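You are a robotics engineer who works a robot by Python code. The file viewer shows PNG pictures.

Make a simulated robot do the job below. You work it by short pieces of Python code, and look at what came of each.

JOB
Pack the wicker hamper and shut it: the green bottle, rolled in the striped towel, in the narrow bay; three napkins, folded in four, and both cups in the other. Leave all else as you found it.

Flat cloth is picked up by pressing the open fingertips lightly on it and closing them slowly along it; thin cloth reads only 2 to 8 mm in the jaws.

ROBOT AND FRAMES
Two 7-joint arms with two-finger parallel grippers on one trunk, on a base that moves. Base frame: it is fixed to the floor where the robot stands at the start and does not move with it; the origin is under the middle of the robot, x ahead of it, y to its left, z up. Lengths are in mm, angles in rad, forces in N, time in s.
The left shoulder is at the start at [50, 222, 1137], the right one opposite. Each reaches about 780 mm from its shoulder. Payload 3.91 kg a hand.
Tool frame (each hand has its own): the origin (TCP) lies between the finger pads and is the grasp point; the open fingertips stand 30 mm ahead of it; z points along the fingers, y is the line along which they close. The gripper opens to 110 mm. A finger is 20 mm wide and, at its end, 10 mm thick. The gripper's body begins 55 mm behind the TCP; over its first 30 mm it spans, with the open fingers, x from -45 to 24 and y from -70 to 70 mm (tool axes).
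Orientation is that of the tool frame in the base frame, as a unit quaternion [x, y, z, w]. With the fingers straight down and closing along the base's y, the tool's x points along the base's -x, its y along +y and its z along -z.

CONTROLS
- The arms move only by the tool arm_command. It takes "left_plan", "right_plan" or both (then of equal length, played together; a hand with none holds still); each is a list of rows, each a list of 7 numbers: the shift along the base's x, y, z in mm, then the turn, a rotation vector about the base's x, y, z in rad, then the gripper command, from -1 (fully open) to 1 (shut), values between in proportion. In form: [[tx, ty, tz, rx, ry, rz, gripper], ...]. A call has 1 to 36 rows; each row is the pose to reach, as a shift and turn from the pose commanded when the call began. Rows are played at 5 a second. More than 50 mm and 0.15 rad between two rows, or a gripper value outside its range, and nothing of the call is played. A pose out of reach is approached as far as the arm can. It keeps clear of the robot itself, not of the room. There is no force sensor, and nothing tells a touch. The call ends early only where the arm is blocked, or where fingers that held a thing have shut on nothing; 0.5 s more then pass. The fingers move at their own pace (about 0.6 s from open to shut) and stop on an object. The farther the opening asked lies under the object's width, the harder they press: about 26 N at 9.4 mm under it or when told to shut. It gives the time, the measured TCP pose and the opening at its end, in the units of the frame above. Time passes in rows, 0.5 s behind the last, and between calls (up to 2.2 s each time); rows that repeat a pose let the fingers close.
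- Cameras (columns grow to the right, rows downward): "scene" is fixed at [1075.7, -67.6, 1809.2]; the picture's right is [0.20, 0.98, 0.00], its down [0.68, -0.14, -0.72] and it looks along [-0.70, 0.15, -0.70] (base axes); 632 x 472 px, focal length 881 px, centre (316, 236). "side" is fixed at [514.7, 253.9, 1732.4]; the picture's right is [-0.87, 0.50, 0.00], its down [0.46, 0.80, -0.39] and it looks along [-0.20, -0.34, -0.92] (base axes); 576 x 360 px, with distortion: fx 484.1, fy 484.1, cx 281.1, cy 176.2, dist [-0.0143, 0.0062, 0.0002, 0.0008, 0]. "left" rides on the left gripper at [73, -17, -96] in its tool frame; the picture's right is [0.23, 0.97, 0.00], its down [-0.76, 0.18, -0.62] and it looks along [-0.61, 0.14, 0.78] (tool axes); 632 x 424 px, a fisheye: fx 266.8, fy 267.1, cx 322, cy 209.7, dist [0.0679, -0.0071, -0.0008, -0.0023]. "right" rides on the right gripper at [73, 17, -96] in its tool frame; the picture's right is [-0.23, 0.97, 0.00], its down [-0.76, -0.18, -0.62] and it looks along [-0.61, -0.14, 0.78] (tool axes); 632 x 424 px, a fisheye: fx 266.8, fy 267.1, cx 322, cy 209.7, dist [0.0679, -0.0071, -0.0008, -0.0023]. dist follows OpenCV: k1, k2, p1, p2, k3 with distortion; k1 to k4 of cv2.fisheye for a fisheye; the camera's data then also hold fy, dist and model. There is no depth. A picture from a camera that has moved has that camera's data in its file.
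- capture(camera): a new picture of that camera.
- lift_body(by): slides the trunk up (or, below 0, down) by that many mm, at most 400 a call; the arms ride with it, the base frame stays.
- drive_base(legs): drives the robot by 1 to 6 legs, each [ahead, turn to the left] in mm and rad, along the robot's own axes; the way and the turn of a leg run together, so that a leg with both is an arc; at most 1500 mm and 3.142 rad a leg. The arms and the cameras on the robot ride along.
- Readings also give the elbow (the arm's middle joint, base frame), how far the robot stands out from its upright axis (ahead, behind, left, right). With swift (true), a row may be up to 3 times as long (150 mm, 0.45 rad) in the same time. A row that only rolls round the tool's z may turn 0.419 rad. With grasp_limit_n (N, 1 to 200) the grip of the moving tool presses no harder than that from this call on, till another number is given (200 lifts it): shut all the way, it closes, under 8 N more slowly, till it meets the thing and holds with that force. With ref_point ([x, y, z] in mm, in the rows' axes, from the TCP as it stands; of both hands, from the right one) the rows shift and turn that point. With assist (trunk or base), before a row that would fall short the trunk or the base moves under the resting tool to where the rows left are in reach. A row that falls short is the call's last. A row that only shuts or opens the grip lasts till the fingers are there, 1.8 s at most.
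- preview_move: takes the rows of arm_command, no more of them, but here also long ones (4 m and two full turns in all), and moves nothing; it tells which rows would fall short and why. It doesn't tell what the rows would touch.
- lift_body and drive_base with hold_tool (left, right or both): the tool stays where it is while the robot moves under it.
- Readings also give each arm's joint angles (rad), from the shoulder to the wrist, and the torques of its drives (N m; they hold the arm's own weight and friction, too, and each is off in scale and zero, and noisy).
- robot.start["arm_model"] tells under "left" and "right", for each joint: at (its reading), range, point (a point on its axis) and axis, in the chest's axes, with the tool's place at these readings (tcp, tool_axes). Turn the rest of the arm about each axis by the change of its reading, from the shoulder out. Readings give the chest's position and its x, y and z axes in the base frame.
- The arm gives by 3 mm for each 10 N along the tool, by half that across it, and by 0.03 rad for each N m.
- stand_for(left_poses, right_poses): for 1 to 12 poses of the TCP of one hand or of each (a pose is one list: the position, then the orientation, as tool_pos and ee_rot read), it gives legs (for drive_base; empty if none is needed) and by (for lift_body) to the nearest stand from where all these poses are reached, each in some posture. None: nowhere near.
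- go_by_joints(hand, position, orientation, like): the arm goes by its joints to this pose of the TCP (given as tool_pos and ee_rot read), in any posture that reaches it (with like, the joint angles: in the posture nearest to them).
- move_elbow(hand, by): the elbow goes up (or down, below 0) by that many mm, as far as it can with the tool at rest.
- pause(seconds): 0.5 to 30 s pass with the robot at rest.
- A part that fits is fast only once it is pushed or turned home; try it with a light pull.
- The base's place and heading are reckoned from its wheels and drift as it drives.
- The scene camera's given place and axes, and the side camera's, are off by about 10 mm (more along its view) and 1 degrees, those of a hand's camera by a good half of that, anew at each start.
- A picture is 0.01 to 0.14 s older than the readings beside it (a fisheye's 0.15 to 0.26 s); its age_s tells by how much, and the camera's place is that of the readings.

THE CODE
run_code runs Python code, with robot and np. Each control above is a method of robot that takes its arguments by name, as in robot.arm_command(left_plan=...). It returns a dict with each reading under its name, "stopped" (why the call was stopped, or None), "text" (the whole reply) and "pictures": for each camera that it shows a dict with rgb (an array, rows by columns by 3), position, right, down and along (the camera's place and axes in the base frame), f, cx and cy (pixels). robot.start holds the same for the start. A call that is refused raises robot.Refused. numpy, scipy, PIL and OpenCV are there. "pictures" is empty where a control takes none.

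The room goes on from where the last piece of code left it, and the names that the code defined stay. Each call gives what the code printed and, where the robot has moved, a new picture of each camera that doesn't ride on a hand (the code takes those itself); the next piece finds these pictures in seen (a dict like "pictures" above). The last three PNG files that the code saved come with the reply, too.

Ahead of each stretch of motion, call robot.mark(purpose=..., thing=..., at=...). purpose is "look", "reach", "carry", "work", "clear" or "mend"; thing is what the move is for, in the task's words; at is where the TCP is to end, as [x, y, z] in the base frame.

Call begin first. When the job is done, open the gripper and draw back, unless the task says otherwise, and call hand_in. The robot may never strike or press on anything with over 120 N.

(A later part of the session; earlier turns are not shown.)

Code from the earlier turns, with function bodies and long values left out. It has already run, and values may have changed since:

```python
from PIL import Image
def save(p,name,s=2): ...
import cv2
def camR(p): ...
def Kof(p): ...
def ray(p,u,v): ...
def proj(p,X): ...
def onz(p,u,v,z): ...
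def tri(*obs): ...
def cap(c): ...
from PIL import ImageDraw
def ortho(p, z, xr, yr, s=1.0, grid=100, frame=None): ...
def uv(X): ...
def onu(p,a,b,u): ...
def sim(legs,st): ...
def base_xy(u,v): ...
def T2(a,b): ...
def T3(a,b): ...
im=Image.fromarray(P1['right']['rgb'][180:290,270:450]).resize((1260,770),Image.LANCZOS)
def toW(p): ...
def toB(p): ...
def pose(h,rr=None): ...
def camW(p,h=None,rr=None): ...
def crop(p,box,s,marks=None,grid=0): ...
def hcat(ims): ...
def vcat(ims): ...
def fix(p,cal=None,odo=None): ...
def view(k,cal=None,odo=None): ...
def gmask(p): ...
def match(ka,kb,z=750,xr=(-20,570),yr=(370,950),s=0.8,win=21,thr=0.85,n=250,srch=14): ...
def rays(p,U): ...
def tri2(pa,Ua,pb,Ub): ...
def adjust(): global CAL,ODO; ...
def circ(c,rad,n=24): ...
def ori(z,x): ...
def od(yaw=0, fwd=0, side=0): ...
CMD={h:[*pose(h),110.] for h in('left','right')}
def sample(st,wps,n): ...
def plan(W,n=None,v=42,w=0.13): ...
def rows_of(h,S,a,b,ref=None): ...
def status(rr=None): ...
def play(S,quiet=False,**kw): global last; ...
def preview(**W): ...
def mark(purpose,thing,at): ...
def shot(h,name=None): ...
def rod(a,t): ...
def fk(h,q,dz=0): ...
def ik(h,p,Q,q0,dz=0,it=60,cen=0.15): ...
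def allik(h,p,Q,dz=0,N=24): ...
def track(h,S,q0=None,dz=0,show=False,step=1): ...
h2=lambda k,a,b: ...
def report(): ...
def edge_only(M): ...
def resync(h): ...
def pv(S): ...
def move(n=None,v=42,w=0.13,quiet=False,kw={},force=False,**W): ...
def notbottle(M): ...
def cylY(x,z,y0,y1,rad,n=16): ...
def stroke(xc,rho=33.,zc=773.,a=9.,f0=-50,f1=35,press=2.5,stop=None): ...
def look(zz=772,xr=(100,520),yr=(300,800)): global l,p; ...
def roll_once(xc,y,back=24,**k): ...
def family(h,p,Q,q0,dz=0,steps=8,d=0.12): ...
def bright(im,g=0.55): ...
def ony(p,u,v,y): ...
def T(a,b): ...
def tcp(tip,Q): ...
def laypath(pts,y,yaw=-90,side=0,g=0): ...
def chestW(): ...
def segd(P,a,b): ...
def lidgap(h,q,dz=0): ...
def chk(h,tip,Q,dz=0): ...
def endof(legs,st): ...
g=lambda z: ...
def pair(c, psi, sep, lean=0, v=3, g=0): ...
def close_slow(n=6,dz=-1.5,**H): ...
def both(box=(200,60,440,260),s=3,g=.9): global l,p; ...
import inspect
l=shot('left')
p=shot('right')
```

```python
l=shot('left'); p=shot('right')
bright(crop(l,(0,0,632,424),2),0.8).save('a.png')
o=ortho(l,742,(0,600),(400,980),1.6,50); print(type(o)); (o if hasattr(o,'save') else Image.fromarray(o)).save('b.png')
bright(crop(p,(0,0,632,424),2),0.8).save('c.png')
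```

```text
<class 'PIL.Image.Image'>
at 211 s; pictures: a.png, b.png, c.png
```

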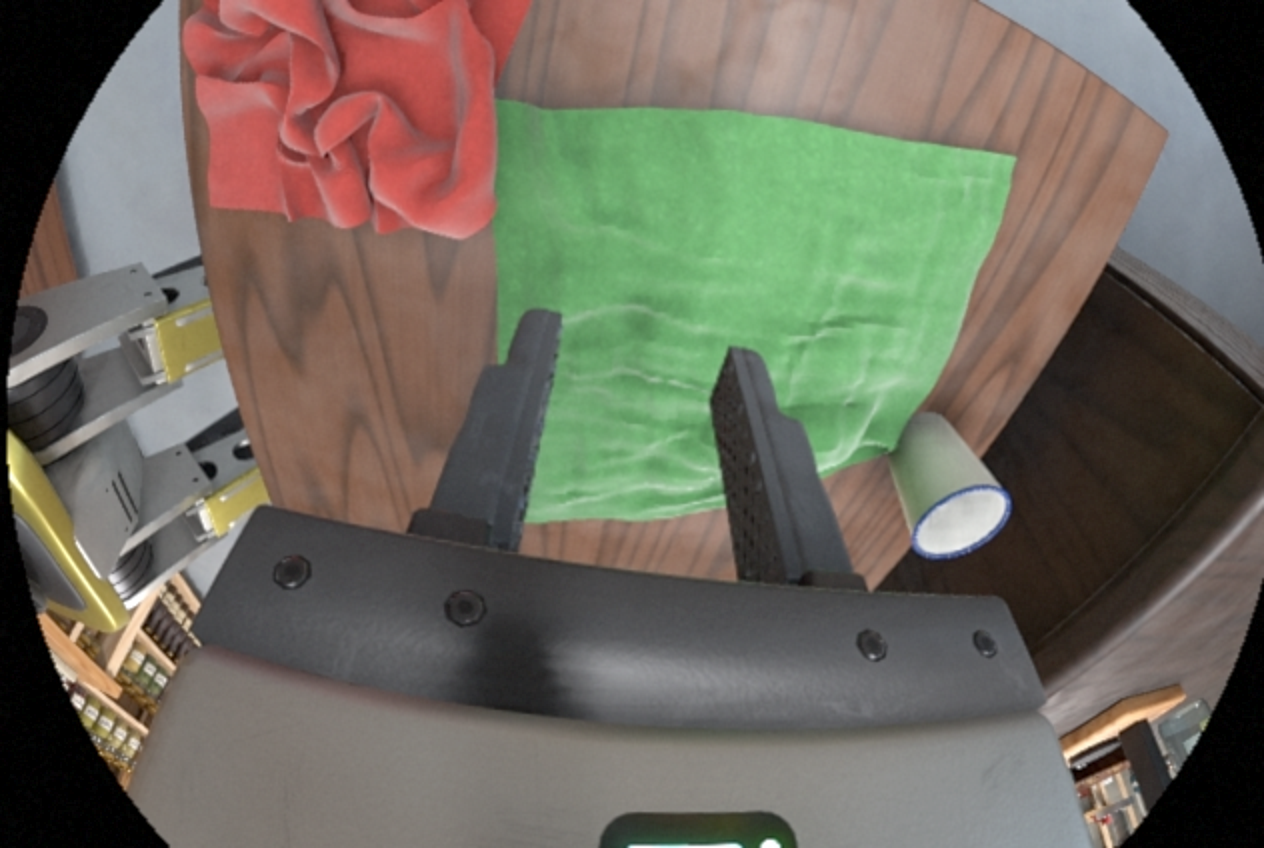

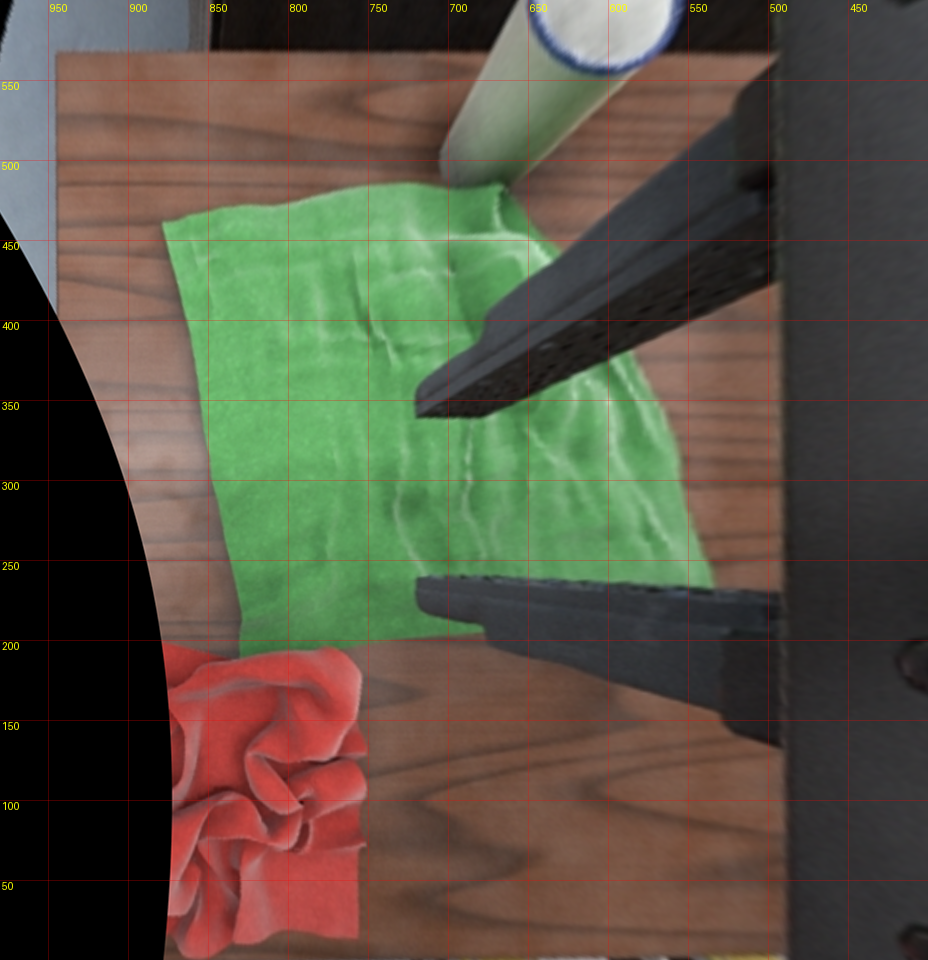

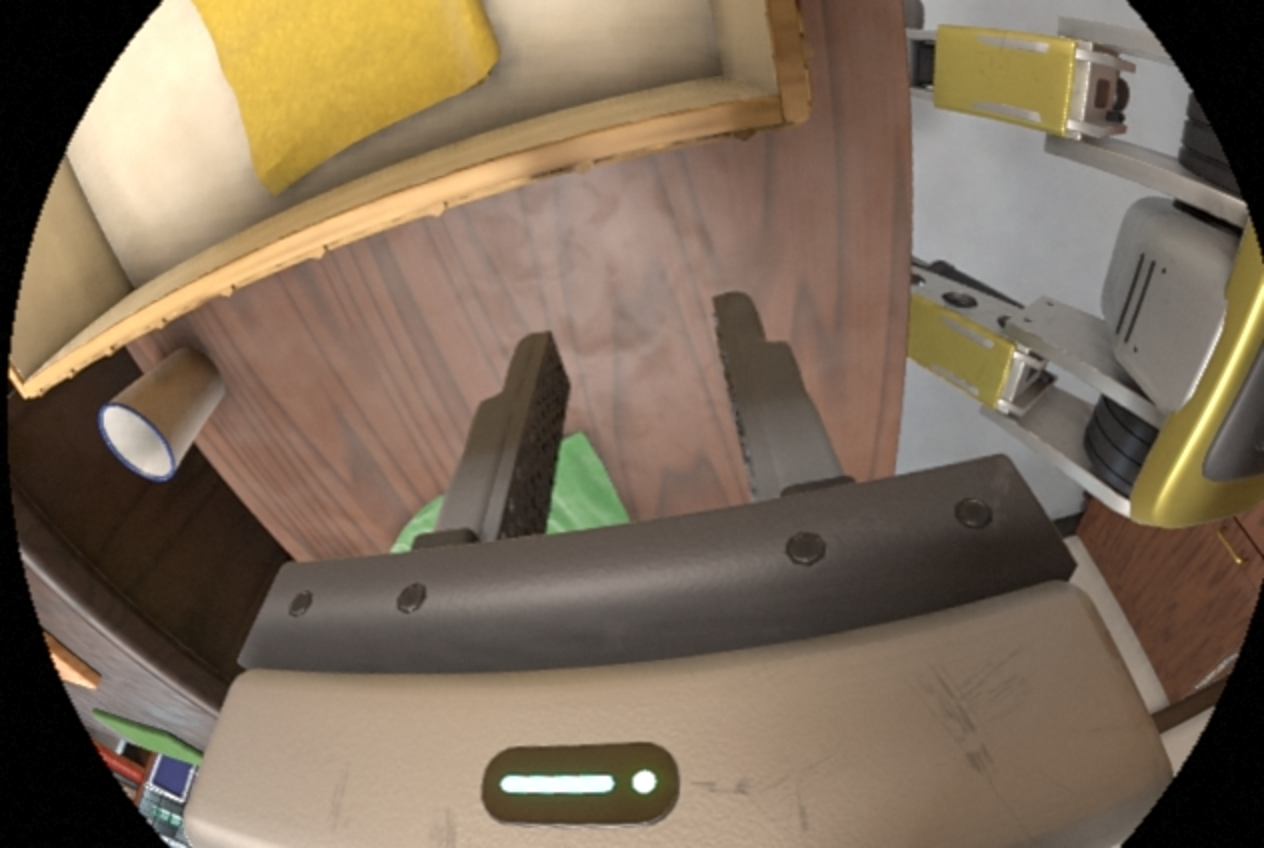

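```python
ims=[shot('left') for i in range(4)]
l=dict(ims[0]); l['rgb']=np.mean([i['rgb'].astype(float) for i in ims],0)
g=l['rgb'][...,1]*0.3+l['rgb'][...,0]*0.7
sub=l['rgb'][40:275,235:520]
G=sub[...,0]*0.5+sub[...,1]*0.5
G2=cv2.resize(G,None,fx=5,fy=5,interpolation=cv2.INTER_CUBIC)
lo,hi=np.percentile(G[(sub[...,1]>sub[...,0]+25)],[0.5,99.8])
Image.fromarray(np.clip((G2-lo)/(hi-lo)*255,0,255).astype(np.uint8)).save('a.png')
l2=dict(l); l2['rgb']=np.clip((l['rgb']-60)*2.0,0,255).astype(np.uint8)
ortho(l2,742,(150,520),(500,910),2.8,50).save('b.png')
```

```text
at 211 s; pictures: a.png, b.png
```

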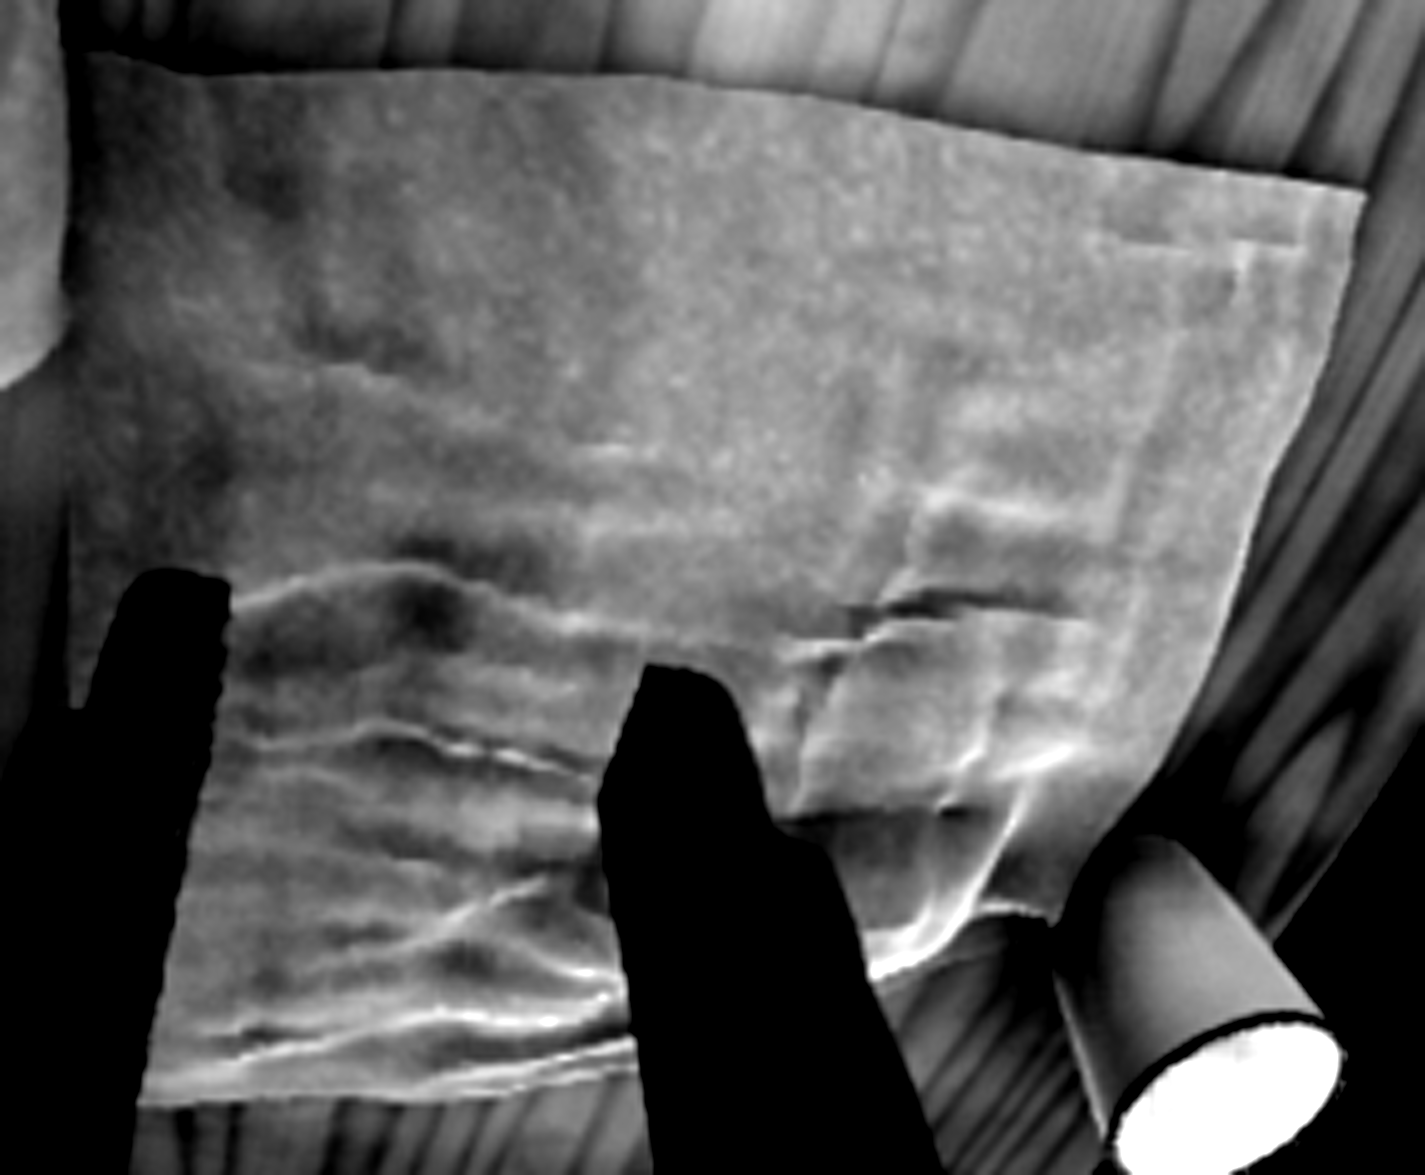

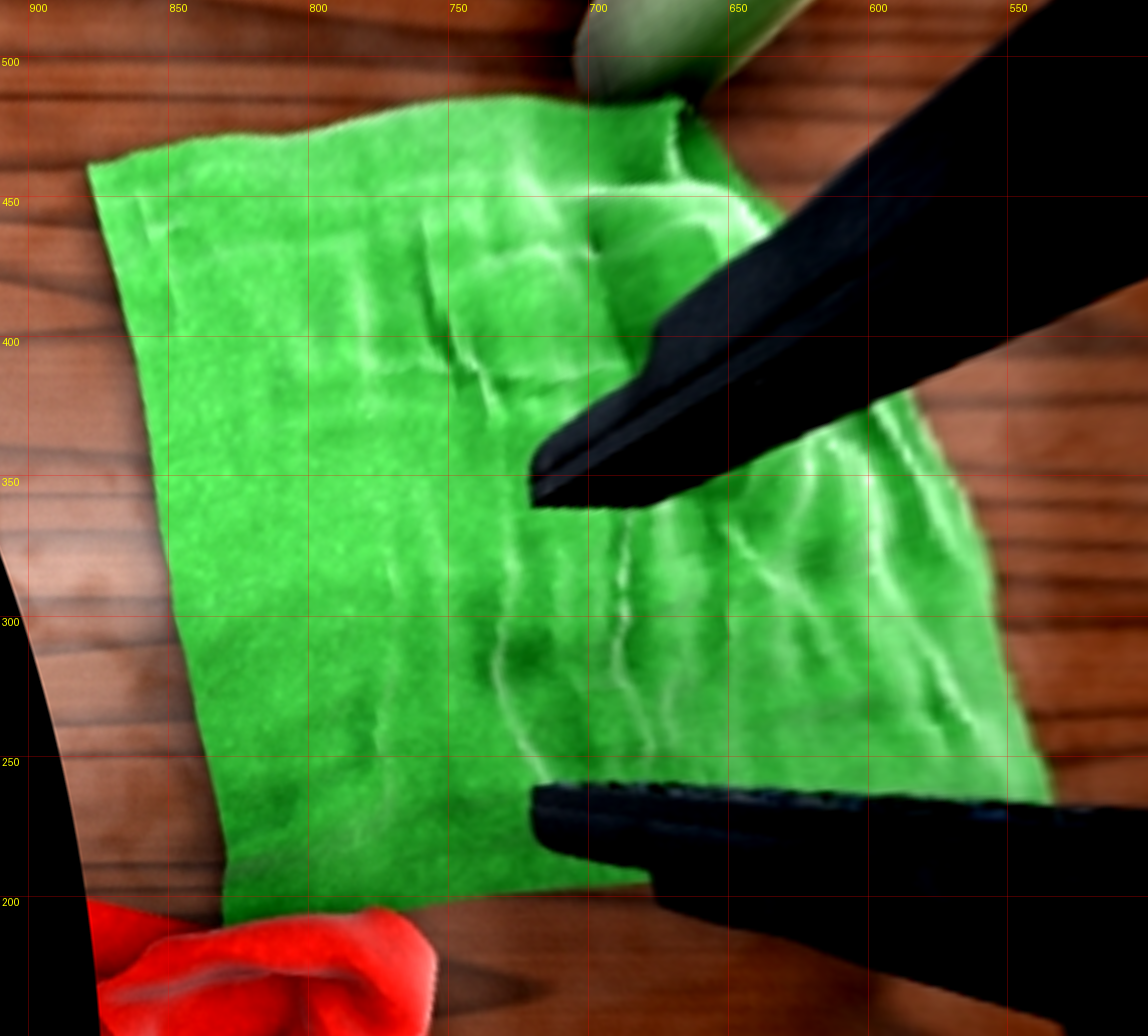

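```python
QL=od(-82); QR=od(98)
mark('reach','green napkin',[255,554,830])
move(left=[([250,805,880],od(-86),44),([230,816,830],QL,44)],right=[([215,490,890],od(94),44),([255,554,830],QR,44)])
l=shot('left'); p=shot('right')
def tipmarks(h,z=742,op=44):
    P,Q=pose(h)[:2] if False else (CMD[h][0],CMD[h][1])
    M=Q.as_matrix(); out=[]
    for s in (-1,1):
        for a,b in ((op/2,-10),(op/2,10),(op/2+10,10),(op/2+10,-10)):
            q=P+M[:,1]*s*a+M[:,0]*b; out.append([q[0],q[1],z])
    return out
def orthom(pic,z,xr,yr,s,grid,marks,g=0.8):
    im=bright(ortho(pic,z,xr,yr,s,grid),g); d=ImageDraw.Draw(im)
    for i in range(0,len(marks),4):
        d.polygon([((yr[1]-m[1])*s,(xr[1]-m[0])*s) for m in marks[i:i+4]],outline=(0,0,255))
    return im
hcat([orthom(l,742,(160,340),(750,880),5,25,tipmarks('left')),orthom(p,742,(180,360),(500,630),5,25,tipmarks('right'))]).save('a.png')
both((120,0,520,300),2,0.8).save('b.png')
```

```text
left at [230.  815.8 829.7] err [ 0.  -0.2 -0.3] rot err 0.008 open 44.1 q [ 1.33  1.36 -1.72  1.9   1.4  -1.23 -0.74] elbow [  12.  974. 1121.]
right at [255.2 554.1 830.5] err [0.2 0.1 0.5] rot err 0.002 open 43.7 q [ 1.32 -0.18 -1.67  1.11  1.36 -1.42 -0.51] elbow [ 135.  296. 1069.]
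t 213.5 chest [-175.6  482.4 1143.4] {"left joints allow a turn about the tool's z of": [2.269, -3.665], "right joints allow a turn about the tool's z of": [3.84, -2.443]}
at 213 s; pictures: scene, side, a.png, b.png
```

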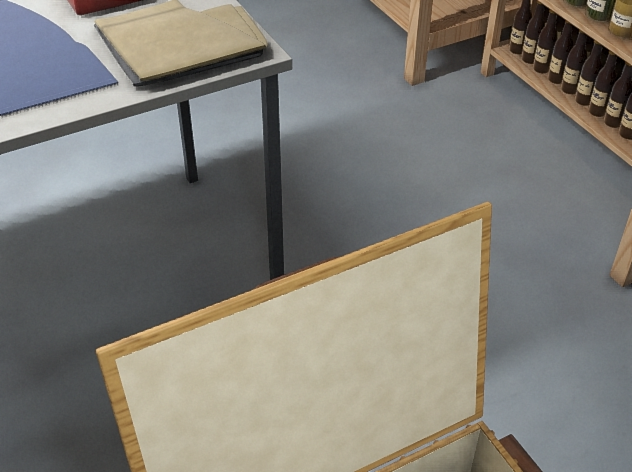

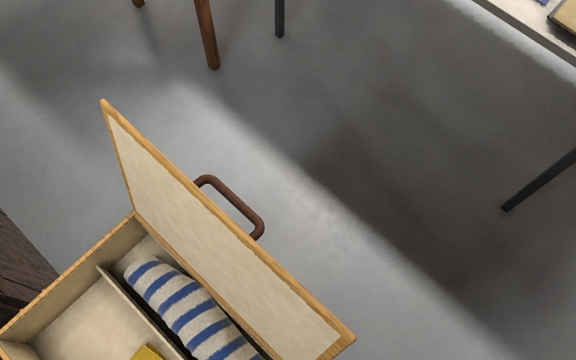

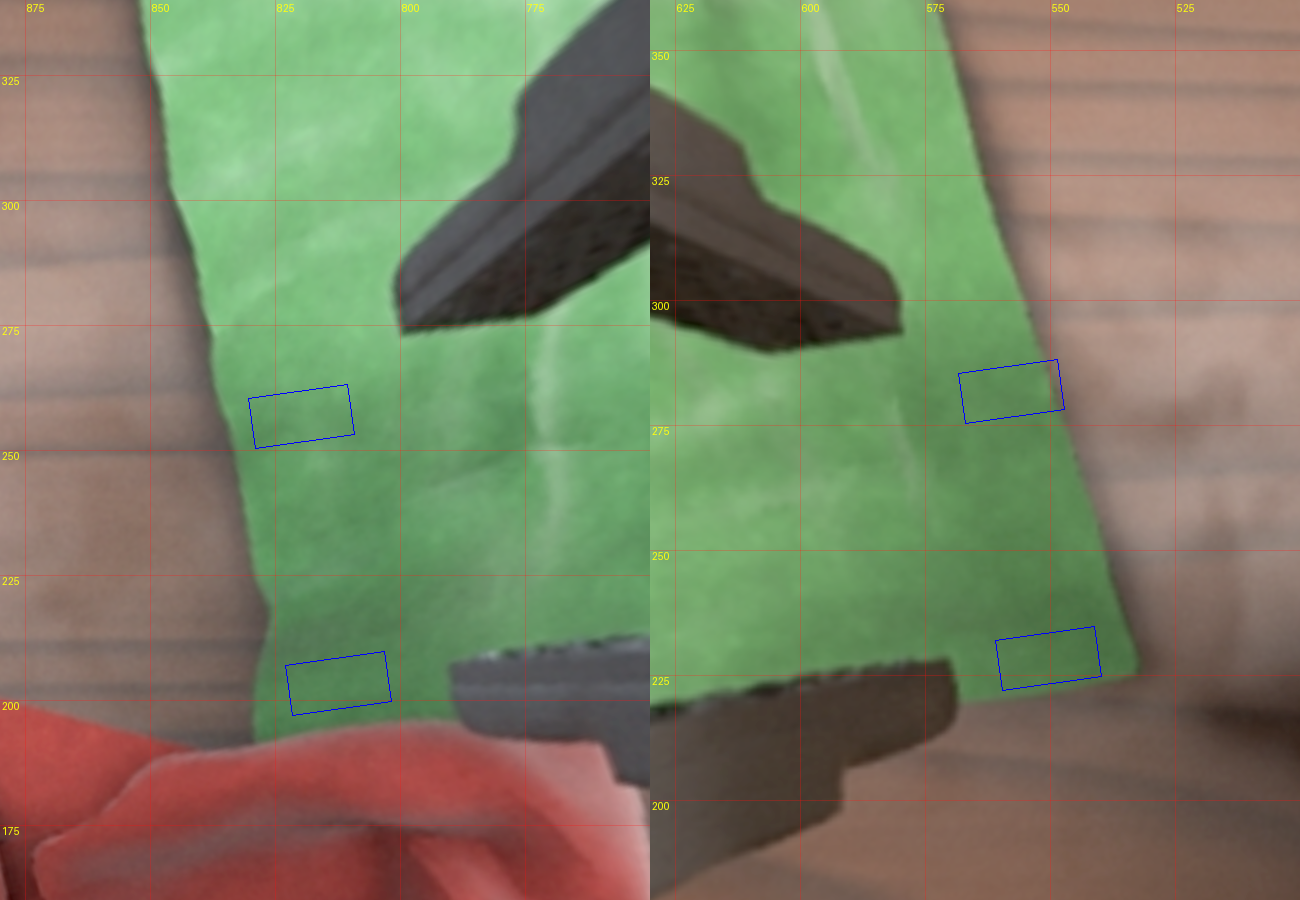

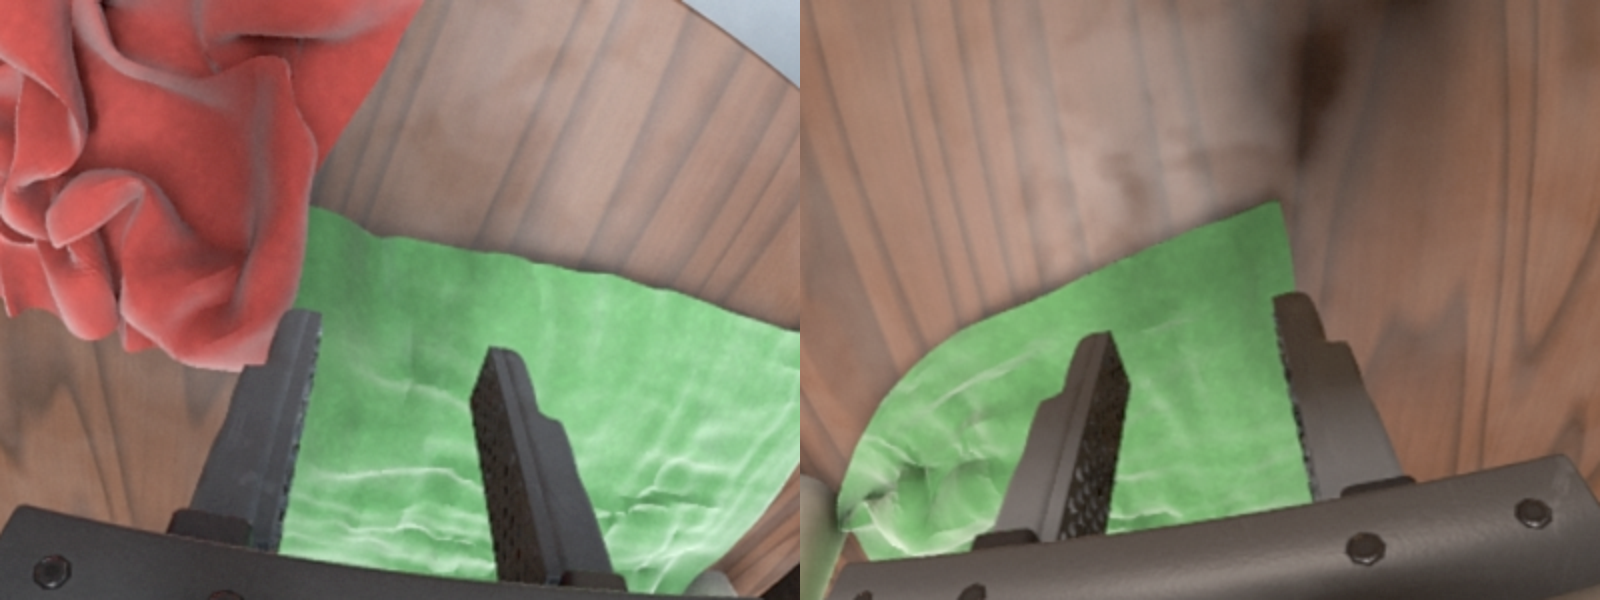

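```python
import dis
dis.dis(close_slow)
print(laypath([(430,1030,0),(150,752,25)],700,-90))
```

```text
2           RESUME                   0

   3           BUILD_MAP                0
               STORE_FAST               3 (S)

   4           LOAD_FAST                2 (H)
               LOAD_ATTR                1 (items + NULL|self)
               CALL                     0
               GET_ITER
       L1:     FOR_ITER               238 (to L6)
               UNPACK_SEQUENCE          2
               STORE_FAST_STORE_FAST   69 (h, d)

   5           LOAD_GLOBAL              2 (CMD)
               LOAD_FAST                4 (h)
               BINARY_SUBSCR
               UNPACK_SEQUENCE          3
               STORE_FAST_STORE_FAST  103 (p0, Q0)
               STORE_FAST               8 (w0)
               LOAD_GLOBAL              4 (np)
               LOAD_ATTR                7 (array + NULL|self)
               LOAD_FAST                5 (d)
               LOAD_GLOBAL              8 (float)
               CALL                     2
               LOAD_CONST               1 (0)
               LOAD_CONST               1 (0)
               LOAD_FAST                1 (dz)
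               BUILD_LIST               3
               BINARY_OP                0 (+)
               STORE_FAST               5 (d)

   6           LOAD_GLOBAL             11 (range + NULL)
               LOAD_FAST                0 (n)
               CALL                     1
               GET_ITER
               LOAD_FAST_AND_CLEAR      9 (i)
               SWAP                     2
       L2:     BUILD_LIST               0
               SWAP                     2
               GET_ITER
       L3:     FOR_ITER                15 (to L4)
               STORE_FAST_LOAD_FAST   150 (i, p0)
               LOAD_FAST_LOAD_FAST     89 (d, i)
               LOAD_CONST               2 (1)
               BINARY_OP                0 (+)
               BINARY_OP                5 (*)
               LOAD_FAST                0 (n)
               BINARY_OP               11 (/)
               BINARY_OP                0 (+)
               LIST_APPEND              2
               JUMP_BACKWARD           17 (to L3)
       L4:     END_FOR
               POP_TOP
       L5:     STORE_FAST              10 (P)
               STORE_FAST               9 (i)
               LOAD_GLOBAL             13 (list + NULL)
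               LOAD_GLOBAL              4 (np)
               LOAD_ATTR               15 (linspace + NULL|self)
               LOAD_FAST                8 (w0)
               LOAD_CONST               3 (12)
               LOAD_FAST                0 (n)
               LOAD_CONST               2 (1)
               BINARY_OP                0 (+)
               CALL                     3
               LOAD_CONST               2 (1)
               LOAD_CONST               0 (None)
               BINARY_SLICE
               CALL                     1
               STORE_FAST              11 (G)

   7           LOAD_FAST_LOAD_FAST    170 (P, P)
               LOAD_CONST               4 (-1)
               BINARY_SUBSCR
               BUILD_LIST               0
               LOAD_CONST               5 ((0, 0, 0.8))
               LIST_EXTEND              1
               BINARY_OP                0 (+)
               LOAD_FAST               10 (P)
               LOAD_CONST               4 (-1)
               BINARY_SUBSCR
               BUILD_LIST               0
               LOAD_CONST               6 ((0, 0, 1.6))
               LIST_EXTEND              1
               BINARY_OP                0 (+)
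               LOAD_FAST               10 (P)
               LOAD_CONST               4 (-1)
               BINARY_SUBSCR
               BUILD_LIST               0
               LOAD_CONST               7 ((0, 0, 2.4))
               LIST_EXTEND              1
               BINARY_OP                0 (+)
               BUILD_LIST               3
               BINARY_OP               13 (+=)
               STORE_FAST_LOAD_FAST   171 (P, G)
               BUILD_LIST               0
               LOAD_CONST               8 ((0, 0, 0))
               LIST_EXTEND              1
               BINARY_OP               13 (+=)
               STORE_FAST              11 (G)

   8           LOAD_GLOBAL              4 (np)
               LOAD_ATTR                7 (array + NULL|self)
               LOAD_FAST               10 (P)
               CALL                     1
               LOAD_GLOBAL             16 (R)
               LOAD_ATTR               19 (concatenate + NULL|self)
               LOAD_FAST                7 (Q0)
               BUILD_LIST               1
               LOAD_GLOBAL             21 (len + NULL)
               LOAD_FAST               10 (P)
               CALL                     1
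               BINARY_OP                5 (*)
               CALL                     1
               LOAD_GLOBAL              4 (np)
               LOAD_ATTR                7 (array + NULL|self)
               LOAD_FAST               11 (G)
               CALL                     1
               BUILD_TUPLE              3
               LOAD_FAST_LOAD_FAST     52 (S, h)
               STORE_SUBSCR
               JUMP_BACKWARD          240 (to L1)

   4   L6:     END_FOR
               POP_TOP

   9           LOAD_GLOBAL             23 (play + NULL)
               LOAD_FAST                3 (S)
               CALL                     1
               POP_TOP
               RETURN_CONST             0 (None)

  --   L7:     SWAP                     2
               POP_TOP

   6           SWAP                     2
               STORE_FAST               9 (i)
               RERAISE                  0
ExceptionTable:
  L2 to L5 -> L7 [3]
[(array([ 430.,  700., 1060.]), Rotation.from_matrix(array([[-0.,  1.,  0.],
                            [ 1.,  0.,  0.],
                            [ 0.,  0., -1.]])), 0), (array([137.321, 700.   , 779.189]), Rotation.from_matrix(array([[-0.   ,  0.906,  0.423],
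                            [ 1.   ,  0.   ,  0.   ],
                            [-0.   ,  0.423, -0.906]])), 0)]
at 213 s; pictures: none, as the robot has not moved
```

```python
QL=od(-82); QR=od(101)
# reach test of the hang and lay (no motion)
YC=582; SP=250
Lw=[([240,815,800],QL,0),([290,780,960],od(-86),0),([390,YC+SP/2+8,1062],od(-90),0),([435,YC+SP/2,1050],od(-90),0)]+laypath([(430,975,5),(350,900,12),(260,825,20),(190,772,24),(150,753,24)],YC+SP/2,-90)
Rw=[([270,566,800],QR,0),([305,530,960],od(95),0),([390,YC-SP/2+8,1062],od(90),0),([435,YC-SP/2,1050],od(90),0)]+laypath([(430,975,5),(350,900,12),(260,825,20),(190,772,24),(150,753,24)],YC-SP/2,90)
S=plan(dict(left=Lw,right=Rw))
for h in ('left','right'):
    e=track(h,S); print(h,np.round(e[0],2) if np.ndim(e[0])==0 else np.max(e[0]), e[1] if np.ndim(e[1])==0 else np.min(e[1]))
mark('reach','green napkin',[264,565,770])
move(left=[([235,815,790],QL,44),([235,815,770.8],QL,44)],right=[([263,564,790],QR,44),([263,564,770.8],QR,44)],n=[2,2])
mark('work','green napkin',[270,566,771])
close_slow(n=6,dz=-1.5,left=[8,1.1,0],right=[8,1.5,0])
both((160,40,480,280),3,0.8).save('a.png')
```

```text
left 0.0 0.11
right 41.9 0.02
left at [235.5 815.2 771.3] err [0.5 0.2 0.5] rot err 0.008 open 44.1 q [ 1.23  1.26 -1.79  1.77  1.34 -1.07 -0.74] elbow [  33.  961. 1104.]
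right at [263.2 563.7 771.6] err [ 0.2 -0.3  0.8] rot err 0.005 open 43.7 q [ 1.2  -0.28 -1.72  0.88  1.31 -1.31 -0.66] elbow [ 119.  326. 1040.]
t 214.8 chest [-175.6  482.5 1144.9] {"left joints allow a turn about the tool's z of": [2.269, -3.665], "right joints allow a turn about the tool's z of": [3.665, -2.269]}
left at [243.8 815.8 772. ] err [ 0.8 -0.3  0.3] rot err 0.005 open 2.7 q [ 1.23  1.24 -1.78  1.74  1.35 -1.08 -0.75] elbow [  37.  959. 1103.]
right at [271.1 565.7 771.8] err [0.1 0.2 0.1] rot err 0.003 open 1.9 q [ 1.19 -0.3  -1.71  0.8   1.32 -1.31 -0.71] elbow [ 117.  334. 1040.]
t 222.1 chest [-175.6  482.4 1144.9] {"left joints allow a turn about the tool's z of": [2.269, -3.665], "right joints allow a turn about the tool's z of": [3.84, -2.269]}
at 222 s; pictures: scene, side, a.png
```

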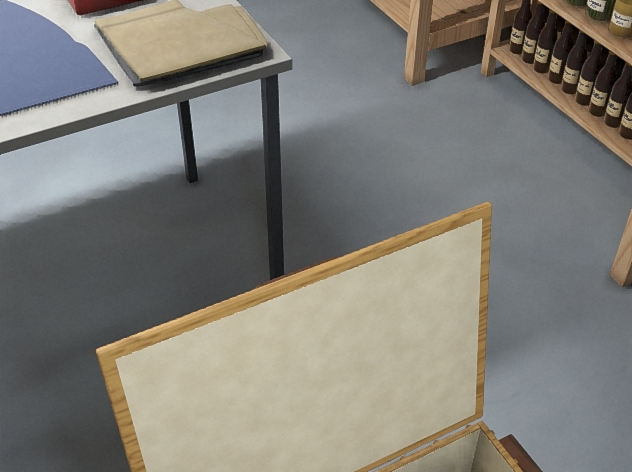

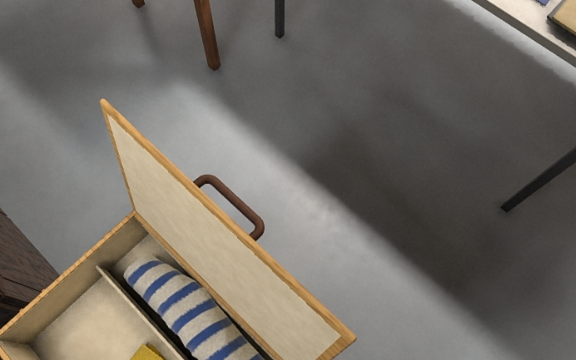

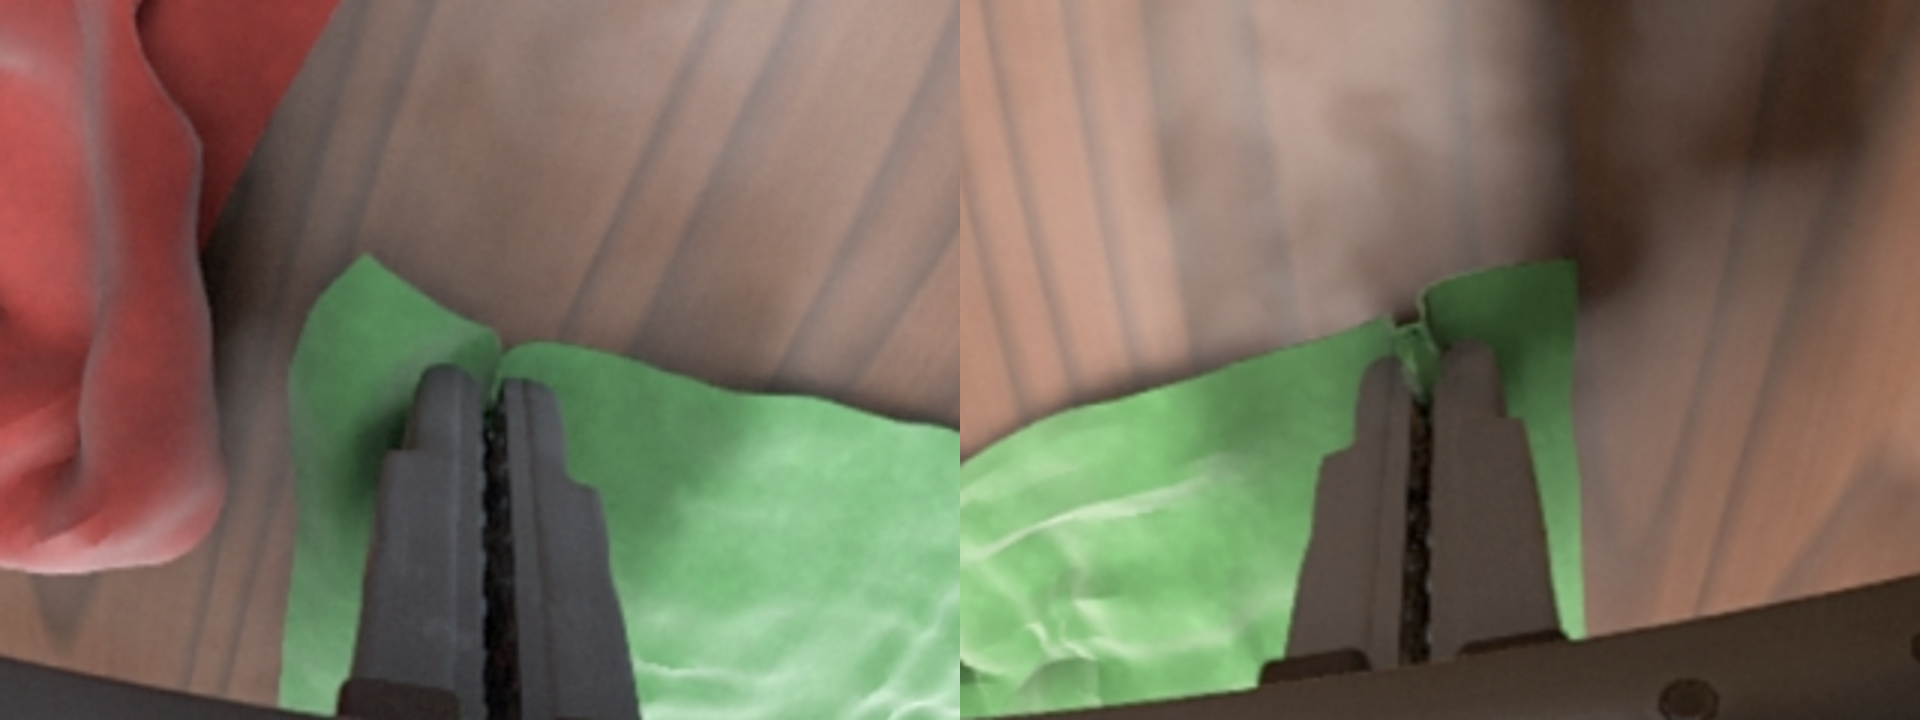

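```python
def trk(S):
    for h in S:
        e=track(h,S); print(h,'err',round(float(e[0]),1),'margin',round(float(e[1]),2),'rows',len(S[h][0]))
def hangpath(YC,SP,xt,lean):
    out={}
    for h,sg,yaw in (('left',1,-90),('right',-1,90)):
        y=YC+sg*SP/2; P0,Q0,_=CMD[h]
        out[h]=[(P0+[2,-3,35],Q0,0),([300,(P0[1]+y)/2+10,930],od(yaw+5,lean*0.3),0)]+laypath([(xt-50,1025,lean*0.8),(xt,1020,lean),(xt,972,lean),(xt-85,897,18),(xt-175,822,22),(xt-245,771,24),(xt-285,753,24)],y,yaw)
    return out
for xt,lean in ((435,0),(435,10),(435,18),(425,14)):
    W=hangpath(582,250,xt,lean); S=plan(W); print(xt,lean); trk(S)
S=plan(hangpath(582,250,435,10)); track('right',S,show=True)
```

```text
435 0
left err 0.0 margin 0.12 rows 25
right err 951.7 margin 0.02 rows 25
435 10
left err 0.0 margin 0.12 rows 25
right err 7.7 margin 0.02 rows 25
435 18
left err 0.0 margin 0.12 rows 25
right err 0.0 margin 0.14 rows 25
425 14
left err 0.0 margin 0.09 rows 25
right err 0.0 margin 0.14 rows 25
0 [273. 562. 807.] [ 1.26 -0.26 -1.67  0.91  1.34 -1.38 -0.67] 0.0 [ 126.  321. 1057.]
1 [277. 556. 839.] [ 1.32 -0.22 -1.63  0.99  1.36 -1.43 -0.63] 0.0 [ 133.  309. 1073.]
2 [283. 545. 871.] [ 1.38 -0.18 -1.6   1.06  1.39 -1.48 -0.59] 0.0 [ 139.  295. 1089.]
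3 [291. 533. 901.] [ 1.44 -0.13 -1.57  1.11  1.41 -1.51 -0.56] 0.0 [ 143.  282. 1106.]
4 [300. 521. 930.] [ 1.49 -0.1  -1.54  1.13  1.44 -1.55 -0.54] 0.0 [ 146.  271. 1122.]
5 [311. 507. 961.] [ 1.55 -0.07 -1.52  1.14  1.47 -1.58 -0.55] 0.0 [ 147.  262. 1139.]
6 [326. 490. 994.] [ 1.61 -0.04 -1.49  1.11  1.5  -1.61 -0.58] 0.0 [ 147.  253. 1158.]
7 [ 342.  474. 1024.] [ 1.67 -0.02 -1.48  1.05  1.53 -1.64 -0.63] 0.0 [ 145.  249. 1176.]
8 [ 361.  462. 1046.] [ 1.71 -0.04 -1.47  0.96  1.54 -1.65 -0.7 ] 0.0 [ 144.  253. 1189.]
9 [ 381.  457. 1055.] [ 1.73 -0.08 -1.48  0.82  1.54 -1.64 -0.78] 0.0 [ 143.  267. 1194.]
10 [ 410.  457. 1053.] [ 1.74 -0.21 -1.5   0.53  1.52 -1.6  -0.95] 0.0 [ 139.  305. 1194.]
11 [ 430.  457. 1050.] [ 1.74 -0.38 -1.5   0.06  1.52 -1.56 -1.19] 3.6 [ 126.  354. 1192.]
12 [ 430.  457. 1031.] [ 1.7  -0.38 -1.51  0.14  1.5  -1.53 -1.15] 7.7 [ 128.  354. 1182.]
13 [ 430.  457. 1002.] [ 1.65 -0.32 -1.52  0.29  1.48 -1.49 -1.07] 0.0 [ 135.  337. 1167.]
14 [413. 457. 977.] [ 1.6  -0.13 -1.56  0.7   1.45 -1.45 -0.84] 0.0 [ 146.  281. 1154.]
15 [377. 457. 951.] [ 1.57  0.03 -1.61  1.11  1.37 -1.39 -0.59] 0.0 [ 146.  233. 1144.]
16 [341. 457. 926.] [ 1.54  0.12 -1.66  1.37  1.27 -1.35 -0.39] 0.0 [ 143.  206. 1135.]
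17 [309. 457. 899.] [ 1.51  0.17 -1.71  1.53  1.18 -1.32 -0.24] 0.0 [ 139.  192. 1123.]
18 [278. 457. 873.] [ 1.47  0.2  -1.76  1.66  1.08 -1.31 -0.11] 0.0 [ 136.  184. 1110.]
19 [249. 457. 850.] [ 1.42  0.21 -1.81  1.76  0.98 -1.32  0.01] 0.0 [ 133.  181. 1097.]
20 [223. 457. 830.] [ 1.38  0.21 -1.86  1.84  0.89 -1.34  0.1 ] 0.0 [ 131.  180. 1084.]
21 [200. 457. 812.] [ 1.33  0.21 -1.9   1.89  0.8  -1.36  0.18] 0.0 [ 128.  181. 1070.]
22 [178. 457. 798.] [ 1.29  0.2  -1.93  1.93  0.73 -1.38  0.25] 0.0 [ 124.  182. 1057.]
23 [154. 457. 787.] [ 1.25  0.2  -1.96  1.98  0.67 -1.42  0.31] 0.0 [ 120.  184. 1044.]
24 [138. 457. 780.] [ 1.22  0.19 -1.98  2.01  0.64 -1.45  0.34] 0.0 [ 117.  186. 1035.]
at 222 s; pictures: none, as the robot has not moved
```

```python
W=hangpath(582,250,430,18)
mark('work','green napkin',W['right'][3][0])
move(left=W['left'][:4],right=W['right'][:4],n=[2,4,5,2])
l=shot('left'); p=shot('right')
bright(crop(l,(0,0,632,424),2),0.8).save('a.png'); bright(crop(p,(0,0,632,424),2),0.8).save('b.png')
```

```text
left at [ 421.2  706.6 1048.2] err [ 0.4 -0.4 -0.3] rot err 0.006 open 2.3 q [ 1.71  0.82 -1.51  1.41  1.44 -1.52 -0.87] elbow [ 136.  876. 1176.]
right at [ 421.4  457.4 1049. ] err [0.7 0.4 0.5] rot err 0.002 open 1.9 q [ 1.7  -0.11 -1.46  0.76  1.37 -1.5  -0.81] elbow [ 144.  276. 1183.]
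t 225.2 chest [-175.7  482.6 1143.6] {"left joints allow a turn about the tool's z of": [2.094, -3.84], "right joints allow a turn about the tool's z of": [3.84, -2.094]}
at 226 s; pictures: scene, side, a.png, b.png
```

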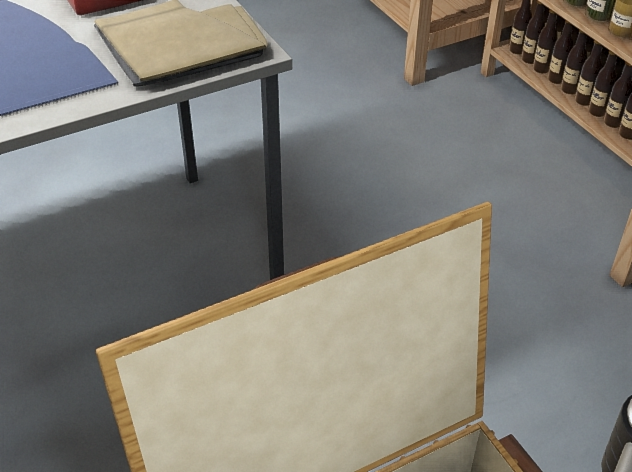

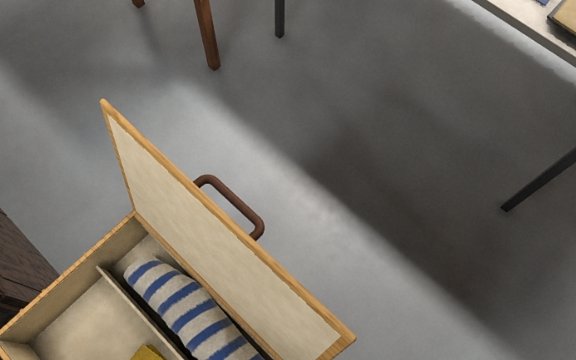

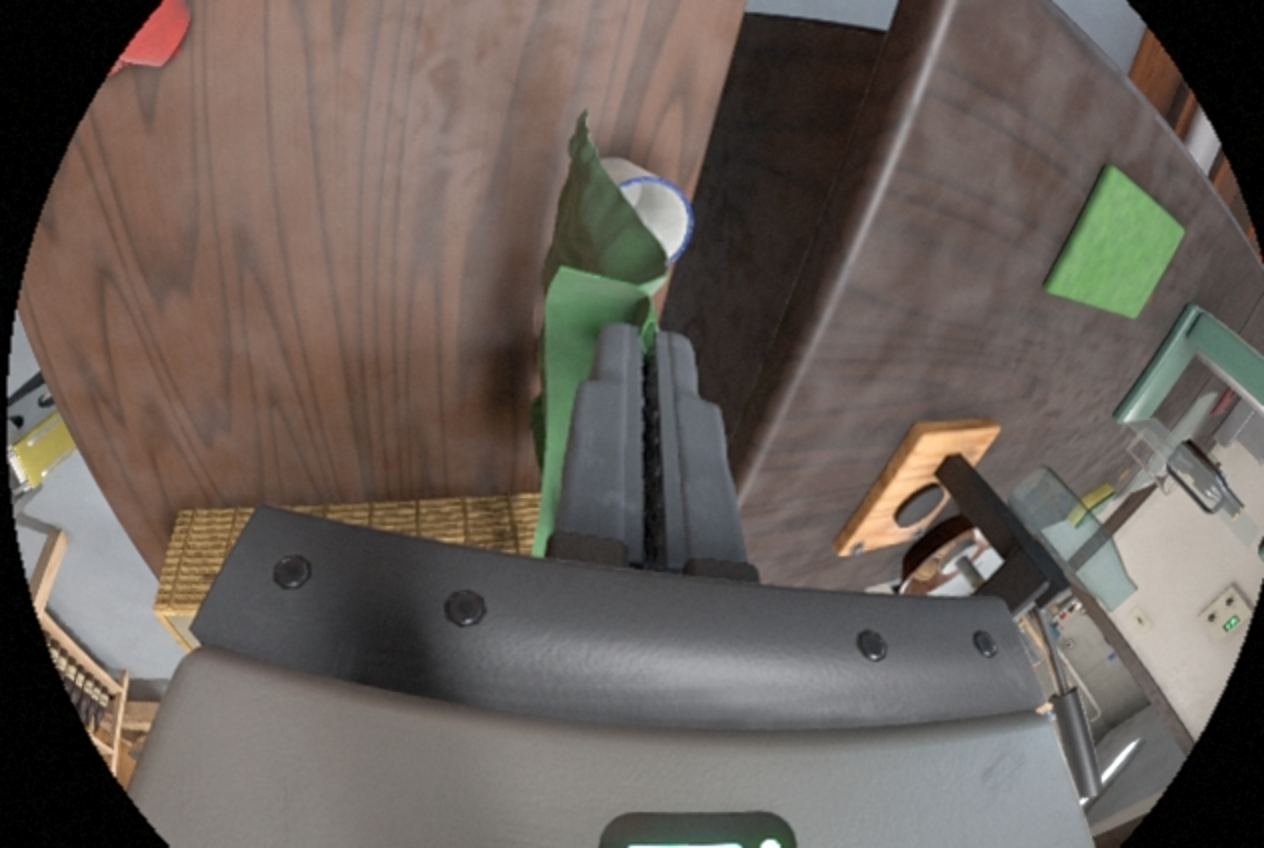

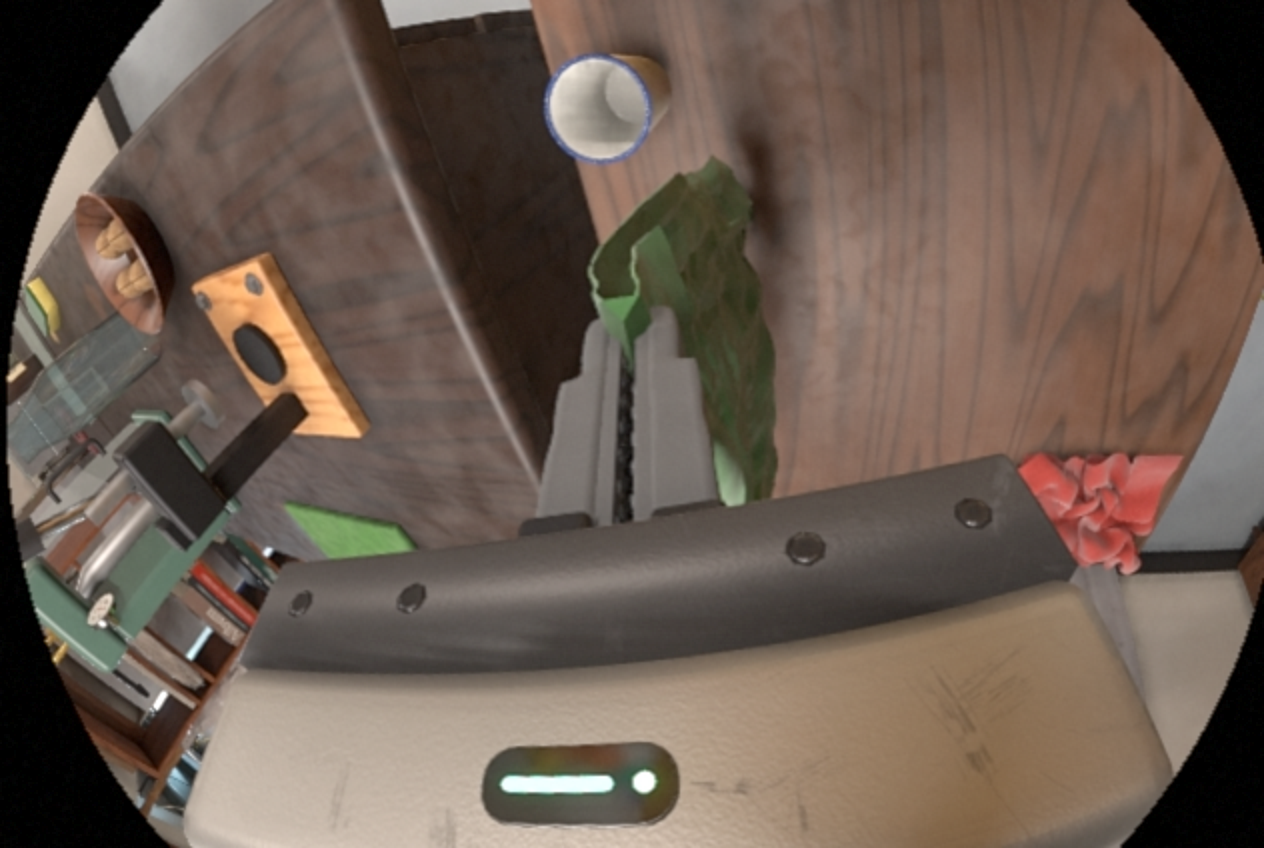

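```python
for z in (745,760,780,800,830):
    print(z, np.round(onz(l,(292.5,56),z)), np.round(onz(p,(357.5,79),z)), np.round(onz(p,(375,100),z)),np.round(onz(p,(340,87),z)))
bright(hcat([crop(l,(240,30,380,260),5),crop(p,(280,50,420,280),5)]),0.6).save('a.png')
```

```text
Traceback (most recent call last):
  File "code87", line 2, in <module>
    print(z, np.round(onz(l,(292.5,56),z)), np.round(onz(p,(357.5,79),z)), np.round(onz(p,(375,100),z)),np.round(onz(p,(340,87),z)))
                      ~~~^^^^^^^^^^^^^^^^
TypeError: onz() missing 1 required positional argument: 'z'
at 226 s; pictures: none, as the robot has not moved
```

```python
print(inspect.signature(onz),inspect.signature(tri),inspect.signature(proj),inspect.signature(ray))
for z in (745,760,780,800,830):
    print(z, np.round(onz(l,292.5,56,z)), np.round(onz(p,357.5,79,z)), np.round(onz(p,375,100,z)),np.round(onz(p,340,87,z)))
bright(hcat([crop(l,(240,30,380,260),5),crop(p,(280,50,420,280),5)]),0.6).save('a.png')
```

```text
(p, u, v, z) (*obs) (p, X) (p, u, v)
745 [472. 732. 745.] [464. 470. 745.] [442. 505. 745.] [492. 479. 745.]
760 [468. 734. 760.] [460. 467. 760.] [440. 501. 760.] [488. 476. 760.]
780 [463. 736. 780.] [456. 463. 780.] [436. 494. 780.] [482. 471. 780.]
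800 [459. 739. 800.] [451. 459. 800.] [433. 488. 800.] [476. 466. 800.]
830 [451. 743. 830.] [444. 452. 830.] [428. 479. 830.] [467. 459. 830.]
at 226 s; pictures: a.png
```

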